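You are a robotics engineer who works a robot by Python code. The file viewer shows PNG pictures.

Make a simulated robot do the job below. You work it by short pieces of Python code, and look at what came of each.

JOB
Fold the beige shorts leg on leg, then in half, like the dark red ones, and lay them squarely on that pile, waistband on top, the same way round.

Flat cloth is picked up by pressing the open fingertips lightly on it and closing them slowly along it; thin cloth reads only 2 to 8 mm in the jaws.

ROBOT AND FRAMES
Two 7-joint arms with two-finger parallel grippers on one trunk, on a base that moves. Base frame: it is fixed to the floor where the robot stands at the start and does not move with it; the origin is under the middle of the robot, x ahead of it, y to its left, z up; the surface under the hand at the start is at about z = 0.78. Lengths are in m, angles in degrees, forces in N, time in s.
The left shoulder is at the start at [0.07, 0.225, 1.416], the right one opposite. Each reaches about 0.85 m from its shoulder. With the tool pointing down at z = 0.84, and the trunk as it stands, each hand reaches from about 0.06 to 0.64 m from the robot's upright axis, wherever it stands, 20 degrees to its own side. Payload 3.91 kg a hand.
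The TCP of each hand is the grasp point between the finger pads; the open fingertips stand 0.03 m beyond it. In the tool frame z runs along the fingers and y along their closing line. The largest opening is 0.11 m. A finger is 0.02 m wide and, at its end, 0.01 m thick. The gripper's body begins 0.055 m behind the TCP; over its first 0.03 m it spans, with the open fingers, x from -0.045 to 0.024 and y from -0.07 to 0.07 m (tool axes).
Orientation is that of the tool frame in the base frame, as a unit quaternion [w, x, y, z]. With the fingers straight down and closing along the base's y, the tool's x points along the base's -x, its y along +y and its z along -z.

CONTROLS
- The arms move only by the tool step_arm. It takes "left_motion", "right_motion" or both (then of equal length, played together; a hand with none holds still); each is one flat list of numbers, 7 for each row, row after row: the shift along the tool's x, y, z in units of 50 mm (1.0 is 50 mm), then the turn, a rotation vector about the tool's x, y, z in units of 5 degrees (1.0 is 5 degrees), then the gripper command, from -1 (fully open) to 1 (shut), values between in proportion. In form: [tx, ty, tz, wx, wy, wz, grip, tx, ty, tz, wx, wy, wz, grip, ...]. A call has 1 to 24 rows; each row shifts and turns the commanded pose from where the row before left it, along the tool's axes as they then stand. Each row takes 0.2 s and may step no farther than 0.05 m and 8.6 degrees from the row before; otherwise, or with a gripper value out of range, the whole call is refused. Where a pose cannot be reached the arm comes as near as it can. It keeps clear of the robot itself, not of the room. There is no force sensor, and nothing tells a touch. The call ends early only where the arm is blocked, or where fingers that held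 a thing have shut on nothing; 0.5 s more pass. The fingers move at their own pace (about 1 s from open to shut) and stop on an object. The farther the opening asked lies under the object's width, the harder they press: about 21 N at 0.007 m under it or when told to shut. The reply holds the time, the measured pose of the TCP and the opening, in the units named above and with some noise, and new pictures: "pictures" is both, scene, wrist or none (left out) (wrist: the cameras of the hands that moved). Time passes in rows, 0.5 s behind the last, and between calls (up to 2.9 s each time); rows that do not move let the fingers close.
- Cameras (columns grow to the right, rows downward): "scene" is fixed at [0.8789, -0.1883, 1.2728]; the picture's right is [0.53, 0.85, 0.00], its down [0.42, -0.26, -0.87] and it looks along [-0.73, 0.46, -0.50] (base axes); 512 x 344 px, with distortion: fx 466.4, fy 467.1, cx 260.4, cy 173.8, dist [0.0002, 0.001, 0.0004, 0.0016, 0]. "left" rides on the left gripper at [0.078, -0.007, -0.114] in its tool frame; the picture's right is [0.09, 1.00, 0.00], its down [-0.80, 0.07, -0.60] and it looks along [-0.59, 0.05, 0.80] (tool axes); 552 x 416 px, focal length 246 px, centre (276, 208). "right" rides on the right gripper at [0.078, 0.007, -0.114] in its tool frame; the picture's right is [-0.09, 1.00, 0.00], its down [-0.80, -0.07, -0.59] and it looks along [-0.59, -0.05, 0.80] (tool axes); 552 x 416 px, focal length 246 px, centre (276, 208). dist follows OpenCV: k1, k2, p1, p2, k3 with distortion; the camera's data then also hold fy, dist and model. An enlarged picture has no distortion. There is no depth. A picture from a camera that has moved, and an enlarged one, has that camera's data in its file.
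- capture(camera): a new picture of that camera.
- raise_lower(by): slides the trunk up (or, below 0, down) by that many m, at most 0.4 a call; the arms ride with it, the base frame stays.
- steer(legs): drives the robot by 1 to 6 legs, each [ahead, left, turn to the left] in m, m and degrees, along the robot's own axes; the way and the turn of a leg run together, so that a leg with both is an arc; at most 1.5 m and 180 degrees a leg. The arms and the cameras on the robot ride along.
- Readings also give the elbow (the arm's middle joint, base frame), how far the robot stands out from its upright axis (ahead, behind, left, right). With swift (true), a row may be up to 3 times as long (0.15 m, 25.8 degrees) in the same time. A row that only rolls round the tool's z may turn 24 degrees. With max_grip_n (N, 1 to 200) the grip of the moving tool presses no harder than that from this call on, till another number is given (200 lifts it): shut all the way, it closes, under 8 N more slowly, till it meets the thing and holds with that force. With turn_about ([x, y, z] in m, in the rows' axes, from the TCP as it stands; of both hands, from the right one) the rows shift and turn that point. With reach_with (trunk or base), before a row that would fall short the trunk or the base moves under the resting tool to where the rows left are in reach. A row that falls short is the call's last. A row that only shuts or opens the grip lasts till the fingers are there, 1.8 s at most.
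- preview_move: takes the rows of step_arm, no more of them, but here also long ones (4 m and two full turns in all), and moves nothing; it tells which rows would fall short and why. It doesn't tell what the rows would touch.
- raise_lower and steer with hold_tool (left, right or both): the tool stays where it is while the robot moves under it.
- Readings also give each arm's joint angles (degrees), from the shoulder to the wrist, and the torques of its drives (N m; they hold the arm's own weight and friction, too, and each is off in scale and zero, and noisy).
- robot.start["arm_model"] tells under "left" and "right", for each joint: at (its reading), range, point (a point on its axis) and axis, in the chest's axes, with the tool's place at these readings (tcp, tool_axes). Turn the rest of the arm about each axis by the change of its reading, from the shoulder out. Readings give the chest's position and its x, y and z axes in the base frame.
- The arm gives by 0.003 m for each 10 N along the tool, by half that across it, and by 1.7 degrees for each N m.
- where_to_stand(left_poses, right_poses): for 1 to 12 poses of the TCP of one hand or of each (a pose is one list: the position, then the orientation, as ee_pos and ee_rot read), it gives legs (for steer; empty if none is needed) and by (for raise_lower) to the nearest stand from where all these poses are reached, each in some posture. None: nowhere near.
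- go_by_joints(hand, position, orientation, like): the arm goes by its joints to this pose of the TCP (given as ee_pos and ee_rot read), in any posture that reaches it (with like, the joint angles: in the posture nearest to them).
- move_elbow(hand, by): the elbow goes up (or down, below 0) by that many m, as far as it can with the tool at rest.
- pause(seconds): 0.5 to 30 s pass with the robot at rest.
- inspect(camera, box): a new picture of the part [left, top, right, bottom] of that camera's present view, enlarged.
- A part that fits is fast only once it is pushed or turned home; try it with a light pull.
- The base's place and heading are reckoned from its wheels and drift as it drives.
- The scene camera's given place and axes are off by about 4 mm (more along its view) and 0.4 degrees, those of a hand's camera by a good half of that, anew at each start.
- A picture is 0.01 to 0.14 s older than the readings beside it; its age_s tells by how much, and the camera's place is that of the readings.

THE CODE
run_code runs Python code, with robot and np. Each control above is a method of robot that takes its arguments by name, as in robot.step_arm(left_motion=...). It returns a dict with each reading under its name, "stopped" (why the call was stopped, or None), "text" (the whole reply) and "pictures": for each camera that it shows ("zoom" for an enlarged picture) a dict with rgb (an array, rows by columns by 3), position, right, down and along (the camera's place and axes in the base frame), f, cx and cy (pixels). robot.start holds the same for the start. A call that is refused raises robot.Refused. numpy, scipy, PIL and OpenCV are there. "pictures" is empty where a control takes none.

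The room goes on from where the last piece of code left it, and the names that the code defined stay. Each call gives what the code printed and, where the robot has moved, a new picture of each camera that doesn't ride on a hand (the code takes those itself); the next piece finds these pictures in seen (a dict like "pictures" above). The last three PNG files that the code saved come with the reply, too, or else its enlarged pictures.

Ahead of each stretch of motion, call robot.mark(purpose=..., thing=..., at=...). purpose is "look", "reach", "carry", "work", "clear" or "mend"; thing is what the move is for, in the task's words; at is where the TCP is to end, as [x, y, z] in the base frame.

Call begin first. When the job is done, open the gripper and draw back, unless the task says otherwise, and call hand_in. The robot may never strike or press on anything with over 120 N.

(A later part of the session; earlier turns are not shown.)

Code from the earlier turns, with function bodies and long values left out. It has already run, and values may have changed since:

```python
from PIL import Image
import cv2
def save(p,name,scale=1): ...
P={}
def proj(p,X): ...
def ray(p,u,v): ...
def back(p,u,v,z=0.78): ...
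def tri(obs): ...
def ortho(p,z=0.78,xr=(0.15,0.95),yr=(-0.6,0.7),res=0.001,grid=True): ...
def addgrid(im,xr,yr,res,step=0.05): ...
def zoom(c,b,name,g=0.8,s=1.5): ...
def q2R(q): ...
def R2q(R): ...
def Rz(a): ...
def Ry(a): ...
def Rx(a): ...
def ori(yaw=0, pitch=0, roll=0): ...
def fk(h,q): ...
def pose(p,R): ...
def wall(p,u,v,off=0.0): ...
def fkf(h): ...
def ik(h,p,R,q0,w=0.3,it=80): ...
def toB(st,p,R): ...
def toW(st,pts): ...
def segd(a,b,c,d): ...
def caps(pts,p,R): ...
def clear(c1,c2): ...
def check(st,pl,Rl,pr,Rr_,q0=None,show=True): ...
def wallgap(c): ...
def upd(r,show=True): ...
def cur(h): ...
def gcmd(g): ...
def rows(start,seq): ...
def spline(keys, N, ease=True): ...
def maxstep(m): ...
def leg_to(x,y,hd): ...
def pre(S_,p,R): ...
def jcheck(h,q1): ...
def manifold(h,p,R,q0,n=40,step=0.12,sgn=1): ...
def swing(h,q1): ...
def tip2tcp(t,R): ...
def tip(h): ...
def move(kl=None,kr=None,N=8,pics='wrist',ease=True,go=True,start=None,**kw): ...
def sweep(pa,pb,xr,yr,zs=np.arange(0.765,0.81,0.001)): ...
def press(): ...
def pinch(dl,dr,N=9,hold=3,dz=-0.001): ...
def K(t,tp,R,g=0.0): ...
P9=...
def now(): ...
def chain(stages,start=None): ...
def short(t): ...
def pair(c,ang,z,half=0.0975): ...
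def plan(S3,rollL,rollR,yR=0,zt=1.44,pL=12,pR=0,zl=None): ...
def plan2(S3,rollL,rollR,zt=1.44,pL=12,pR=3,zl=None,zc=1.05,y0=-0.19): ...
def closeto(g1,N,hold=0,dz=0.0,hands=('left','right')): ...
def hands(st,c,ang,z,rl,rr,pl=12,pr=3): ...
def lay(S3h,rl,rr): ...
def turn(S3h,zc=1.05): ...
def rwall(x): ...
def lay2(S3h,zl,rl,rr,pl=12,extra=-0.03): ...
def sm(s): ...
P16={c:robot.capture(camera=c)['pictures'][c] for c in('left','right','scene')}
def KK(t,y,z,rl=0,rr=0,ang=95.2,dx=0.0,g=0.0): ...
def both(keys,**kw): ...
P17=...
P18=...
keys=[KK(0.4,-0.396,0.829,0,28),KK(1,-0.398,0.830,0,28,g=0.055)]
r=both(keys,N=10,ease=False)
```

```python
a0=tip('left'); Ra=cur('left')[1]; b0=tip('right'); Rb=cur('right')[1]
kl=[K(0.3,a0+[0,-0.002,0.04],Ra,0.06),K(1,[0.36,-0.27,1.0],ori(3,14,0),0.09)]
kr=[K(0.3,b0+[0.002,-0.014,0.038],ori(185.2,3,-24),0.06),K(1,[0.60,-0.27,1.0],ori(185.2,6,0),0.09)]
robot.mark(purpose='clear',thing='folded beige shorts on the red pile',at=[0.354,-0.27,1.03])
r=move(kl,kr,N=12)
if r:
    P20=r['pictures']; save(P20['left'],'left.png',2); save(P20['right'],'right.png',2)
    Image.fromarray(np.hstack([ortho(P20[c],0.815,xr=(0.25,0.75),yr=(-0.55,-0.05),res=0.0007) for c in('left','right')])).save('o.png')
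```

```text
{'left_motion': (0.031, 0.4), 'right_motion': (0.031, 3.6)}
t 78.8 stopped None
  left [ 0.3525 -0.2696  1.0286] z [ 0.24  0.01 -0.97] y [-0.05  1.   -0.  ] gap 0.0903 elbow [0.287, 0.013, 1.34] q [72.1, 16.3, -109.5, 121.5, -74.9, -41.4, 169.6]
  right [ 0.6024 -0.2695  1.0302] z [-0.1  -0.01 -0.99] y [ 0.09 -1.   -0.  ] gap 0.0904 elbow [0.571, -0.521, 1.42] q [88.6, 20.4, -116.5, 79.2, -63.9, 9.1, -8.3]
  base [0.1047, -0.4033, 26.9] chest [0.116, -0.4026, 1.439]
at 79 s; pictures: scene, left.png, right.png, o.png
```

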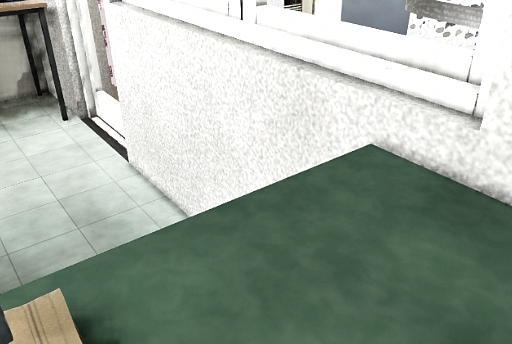

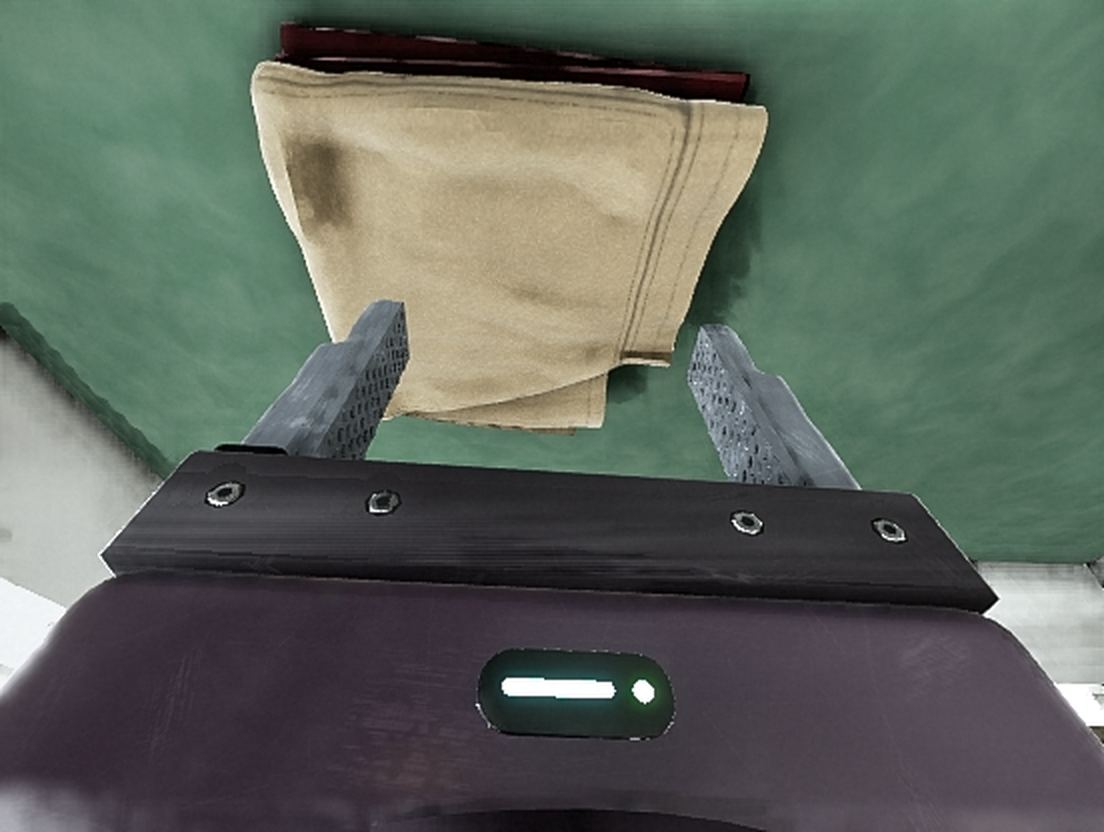

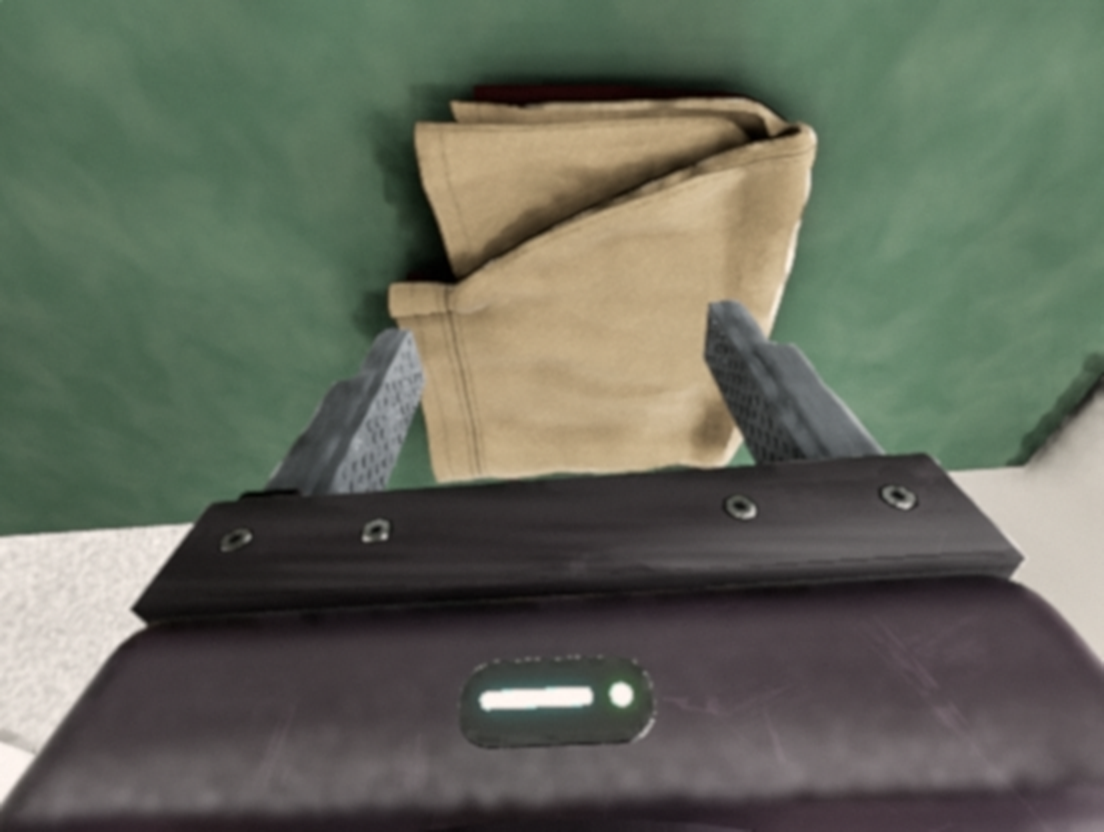

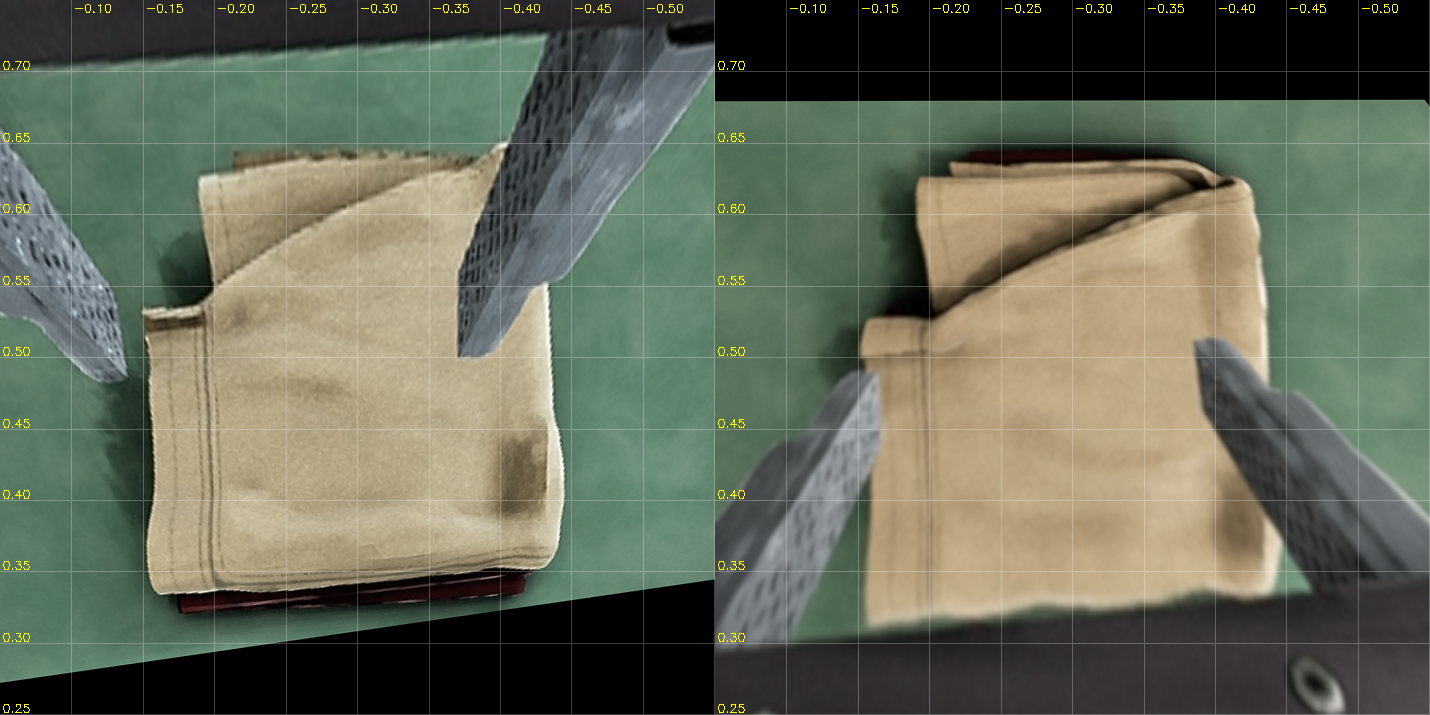

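```python
zl=zoom('left',[285,150,365,210],'zl',0.9,1.7)
zr=zoom('right',[180,120,260,180],'zr',0.9,1.7)
zoom('left',[115,0,395,210],'zl2',0.7,2)
for nm,a_,b_ in (('waist near',(764,108),(437,482)),('fold near',(262,64),(724,466)),('waist end top',(670,364),(390,312)),('hem far',(602,428),(417,124))):
    X,e=tri([(P20['left'],a_[0]/2,a_[1]/2),(P20['right'],b_[0]/2,b_[1]/2)]); print(nm,X.round(3),e)
print('top height',sweep(P20['left'],P20['right'],(0.38,0.47),(-0.215,-0.185),np.arange(0.80,0.85,0.001)))
print('red lower near corner now/before',back(P20['left'],283/2,24/2,0.79).round(3),back(P17['left'],113/1.5,0,0.79).round(3))
```

```text
waist near [ 0.331 -0.164  0.83 ] [array([1.9, 0.5]), array([ 1. , -0.3])]
fold near [ 0.35  -0.427  0.828] [array([-4.1,  0.1]), array([-2. , -0.6])]
waist end top [ 0.514 -0.157  0.833] [array([-0.7, -0.2]), array([-0.8,  0.2])]
hem far [ 0.625 -0.19   0.816] [array([-1.8, -0.5]), array([-3.2,  0.4])]
top height (np.float64(0.847), np.float64(0.32))
red lower near corner now/before [ 0.342 -0.425  0.79 ] [ 0.355 -0.435  0.79 ]
at 79 s; pictures: zl.png, zr.png, zl2.png
```

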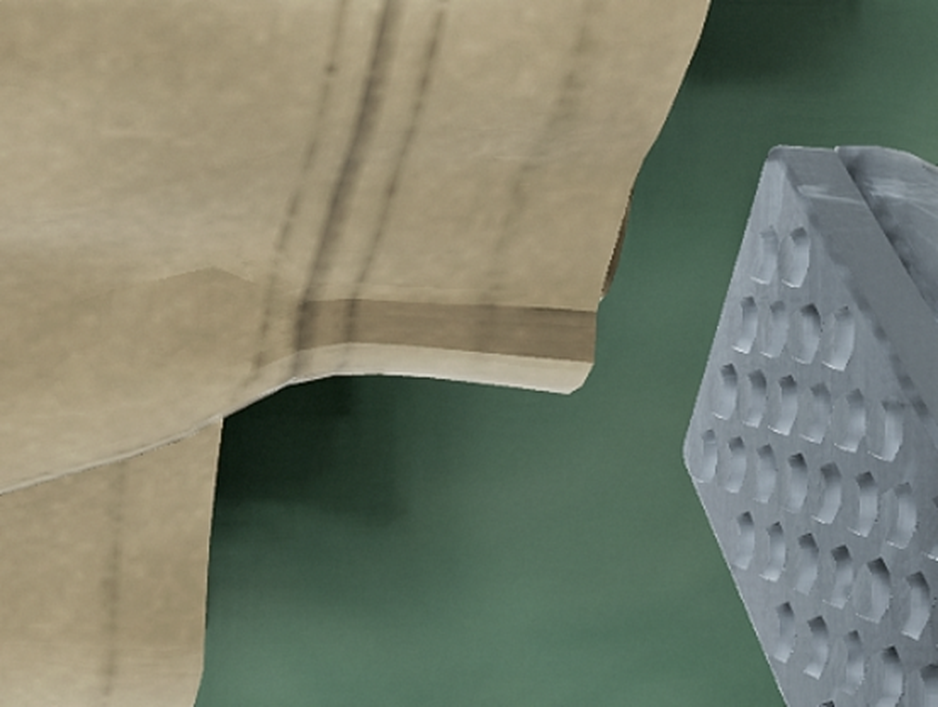

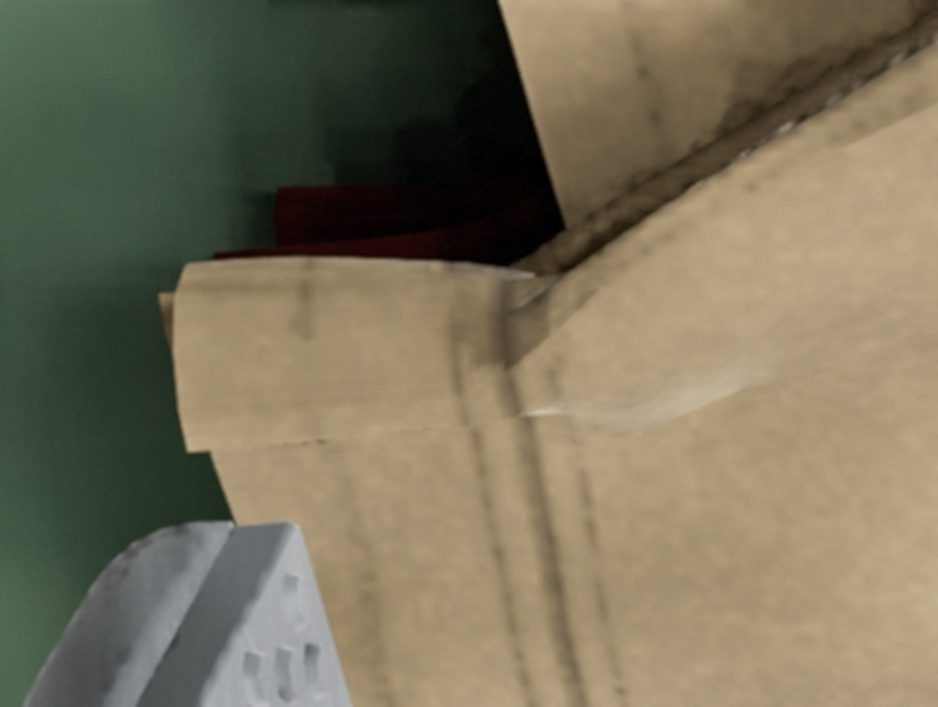

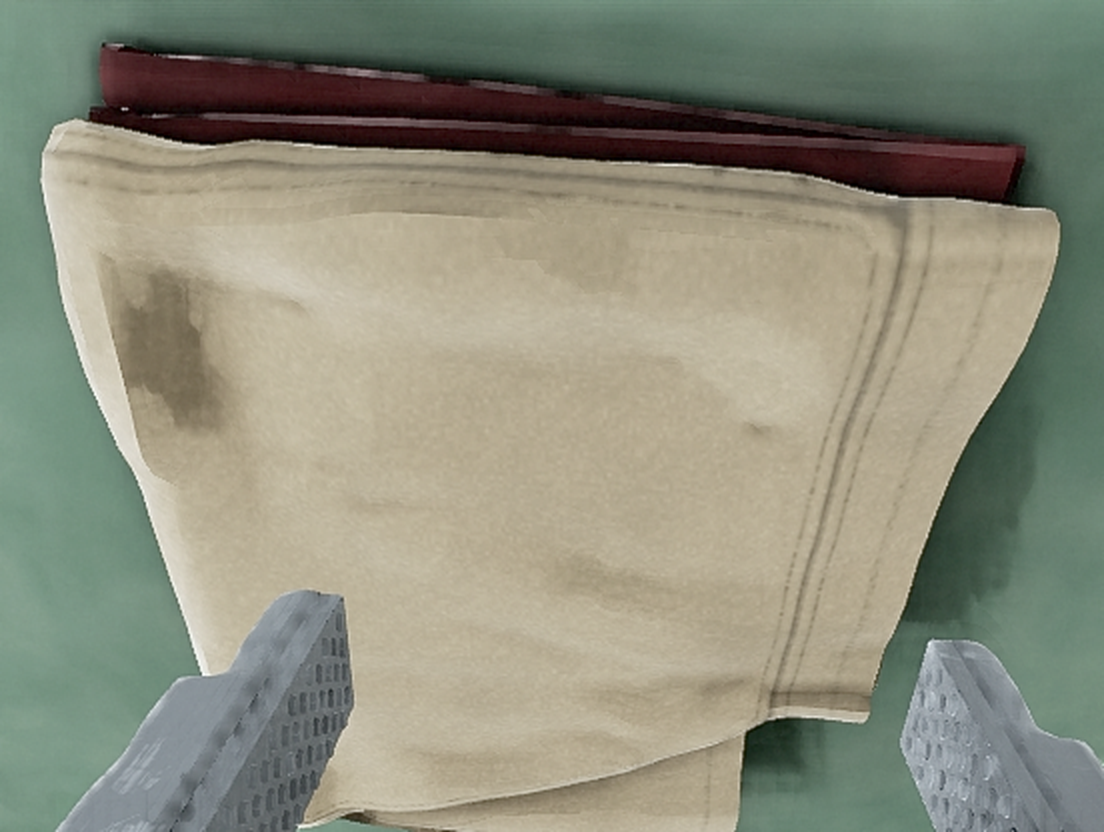

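```python
print('upper red waist corner now/before',back(P20['left'],748/2,75/2,0.803).round(3),back(P17['left'],554/1.5,44/1.5,0.803).round(3),back(P9['left'],305/1.5,110/1.5,0.803).round(3))
print('lower red hem corner now/before',back(P20['right'],474/2,88/2,0.786).round(3),back(P16['right'],539/1.5,24/1.5,0.786).round(3))
print('upper red fold corner now',back(P20['left'],277/2,54/2,0.803).round(3))
p=robot.capture(camera='right')['pictures']['right']; print('change at rest',np.abs(cv2.GaussianBlur(p['rgb'].astype(float),(0,0),2)-cv2.GaussianBlur(P20['right']['rgb'].astype(float),(0,0),2))[40:240,190:410].max().round(1))
save(p,'right.png',1.5)
```

```text
upper red waist corner now/before [ 0.325 -0.172  0.803] [ 0.326 -0.168  0.803] [ 0.329 -0.167  0.803]
lower red hem corner now/before [ 0.638 -0.225  0.786] [ 0.641 -0.228  0.786]
upper red fold corner now [ 0.352 -0.426  0.803]
change at rest 15.1
at 79 s; pictures: right.png
```

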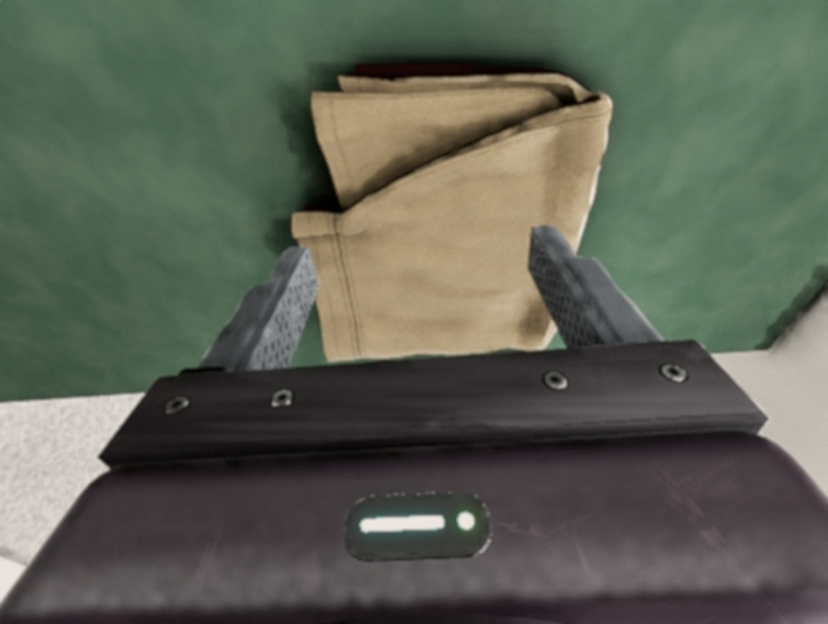

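Request:
hand_in()

```text
Handed in.
```

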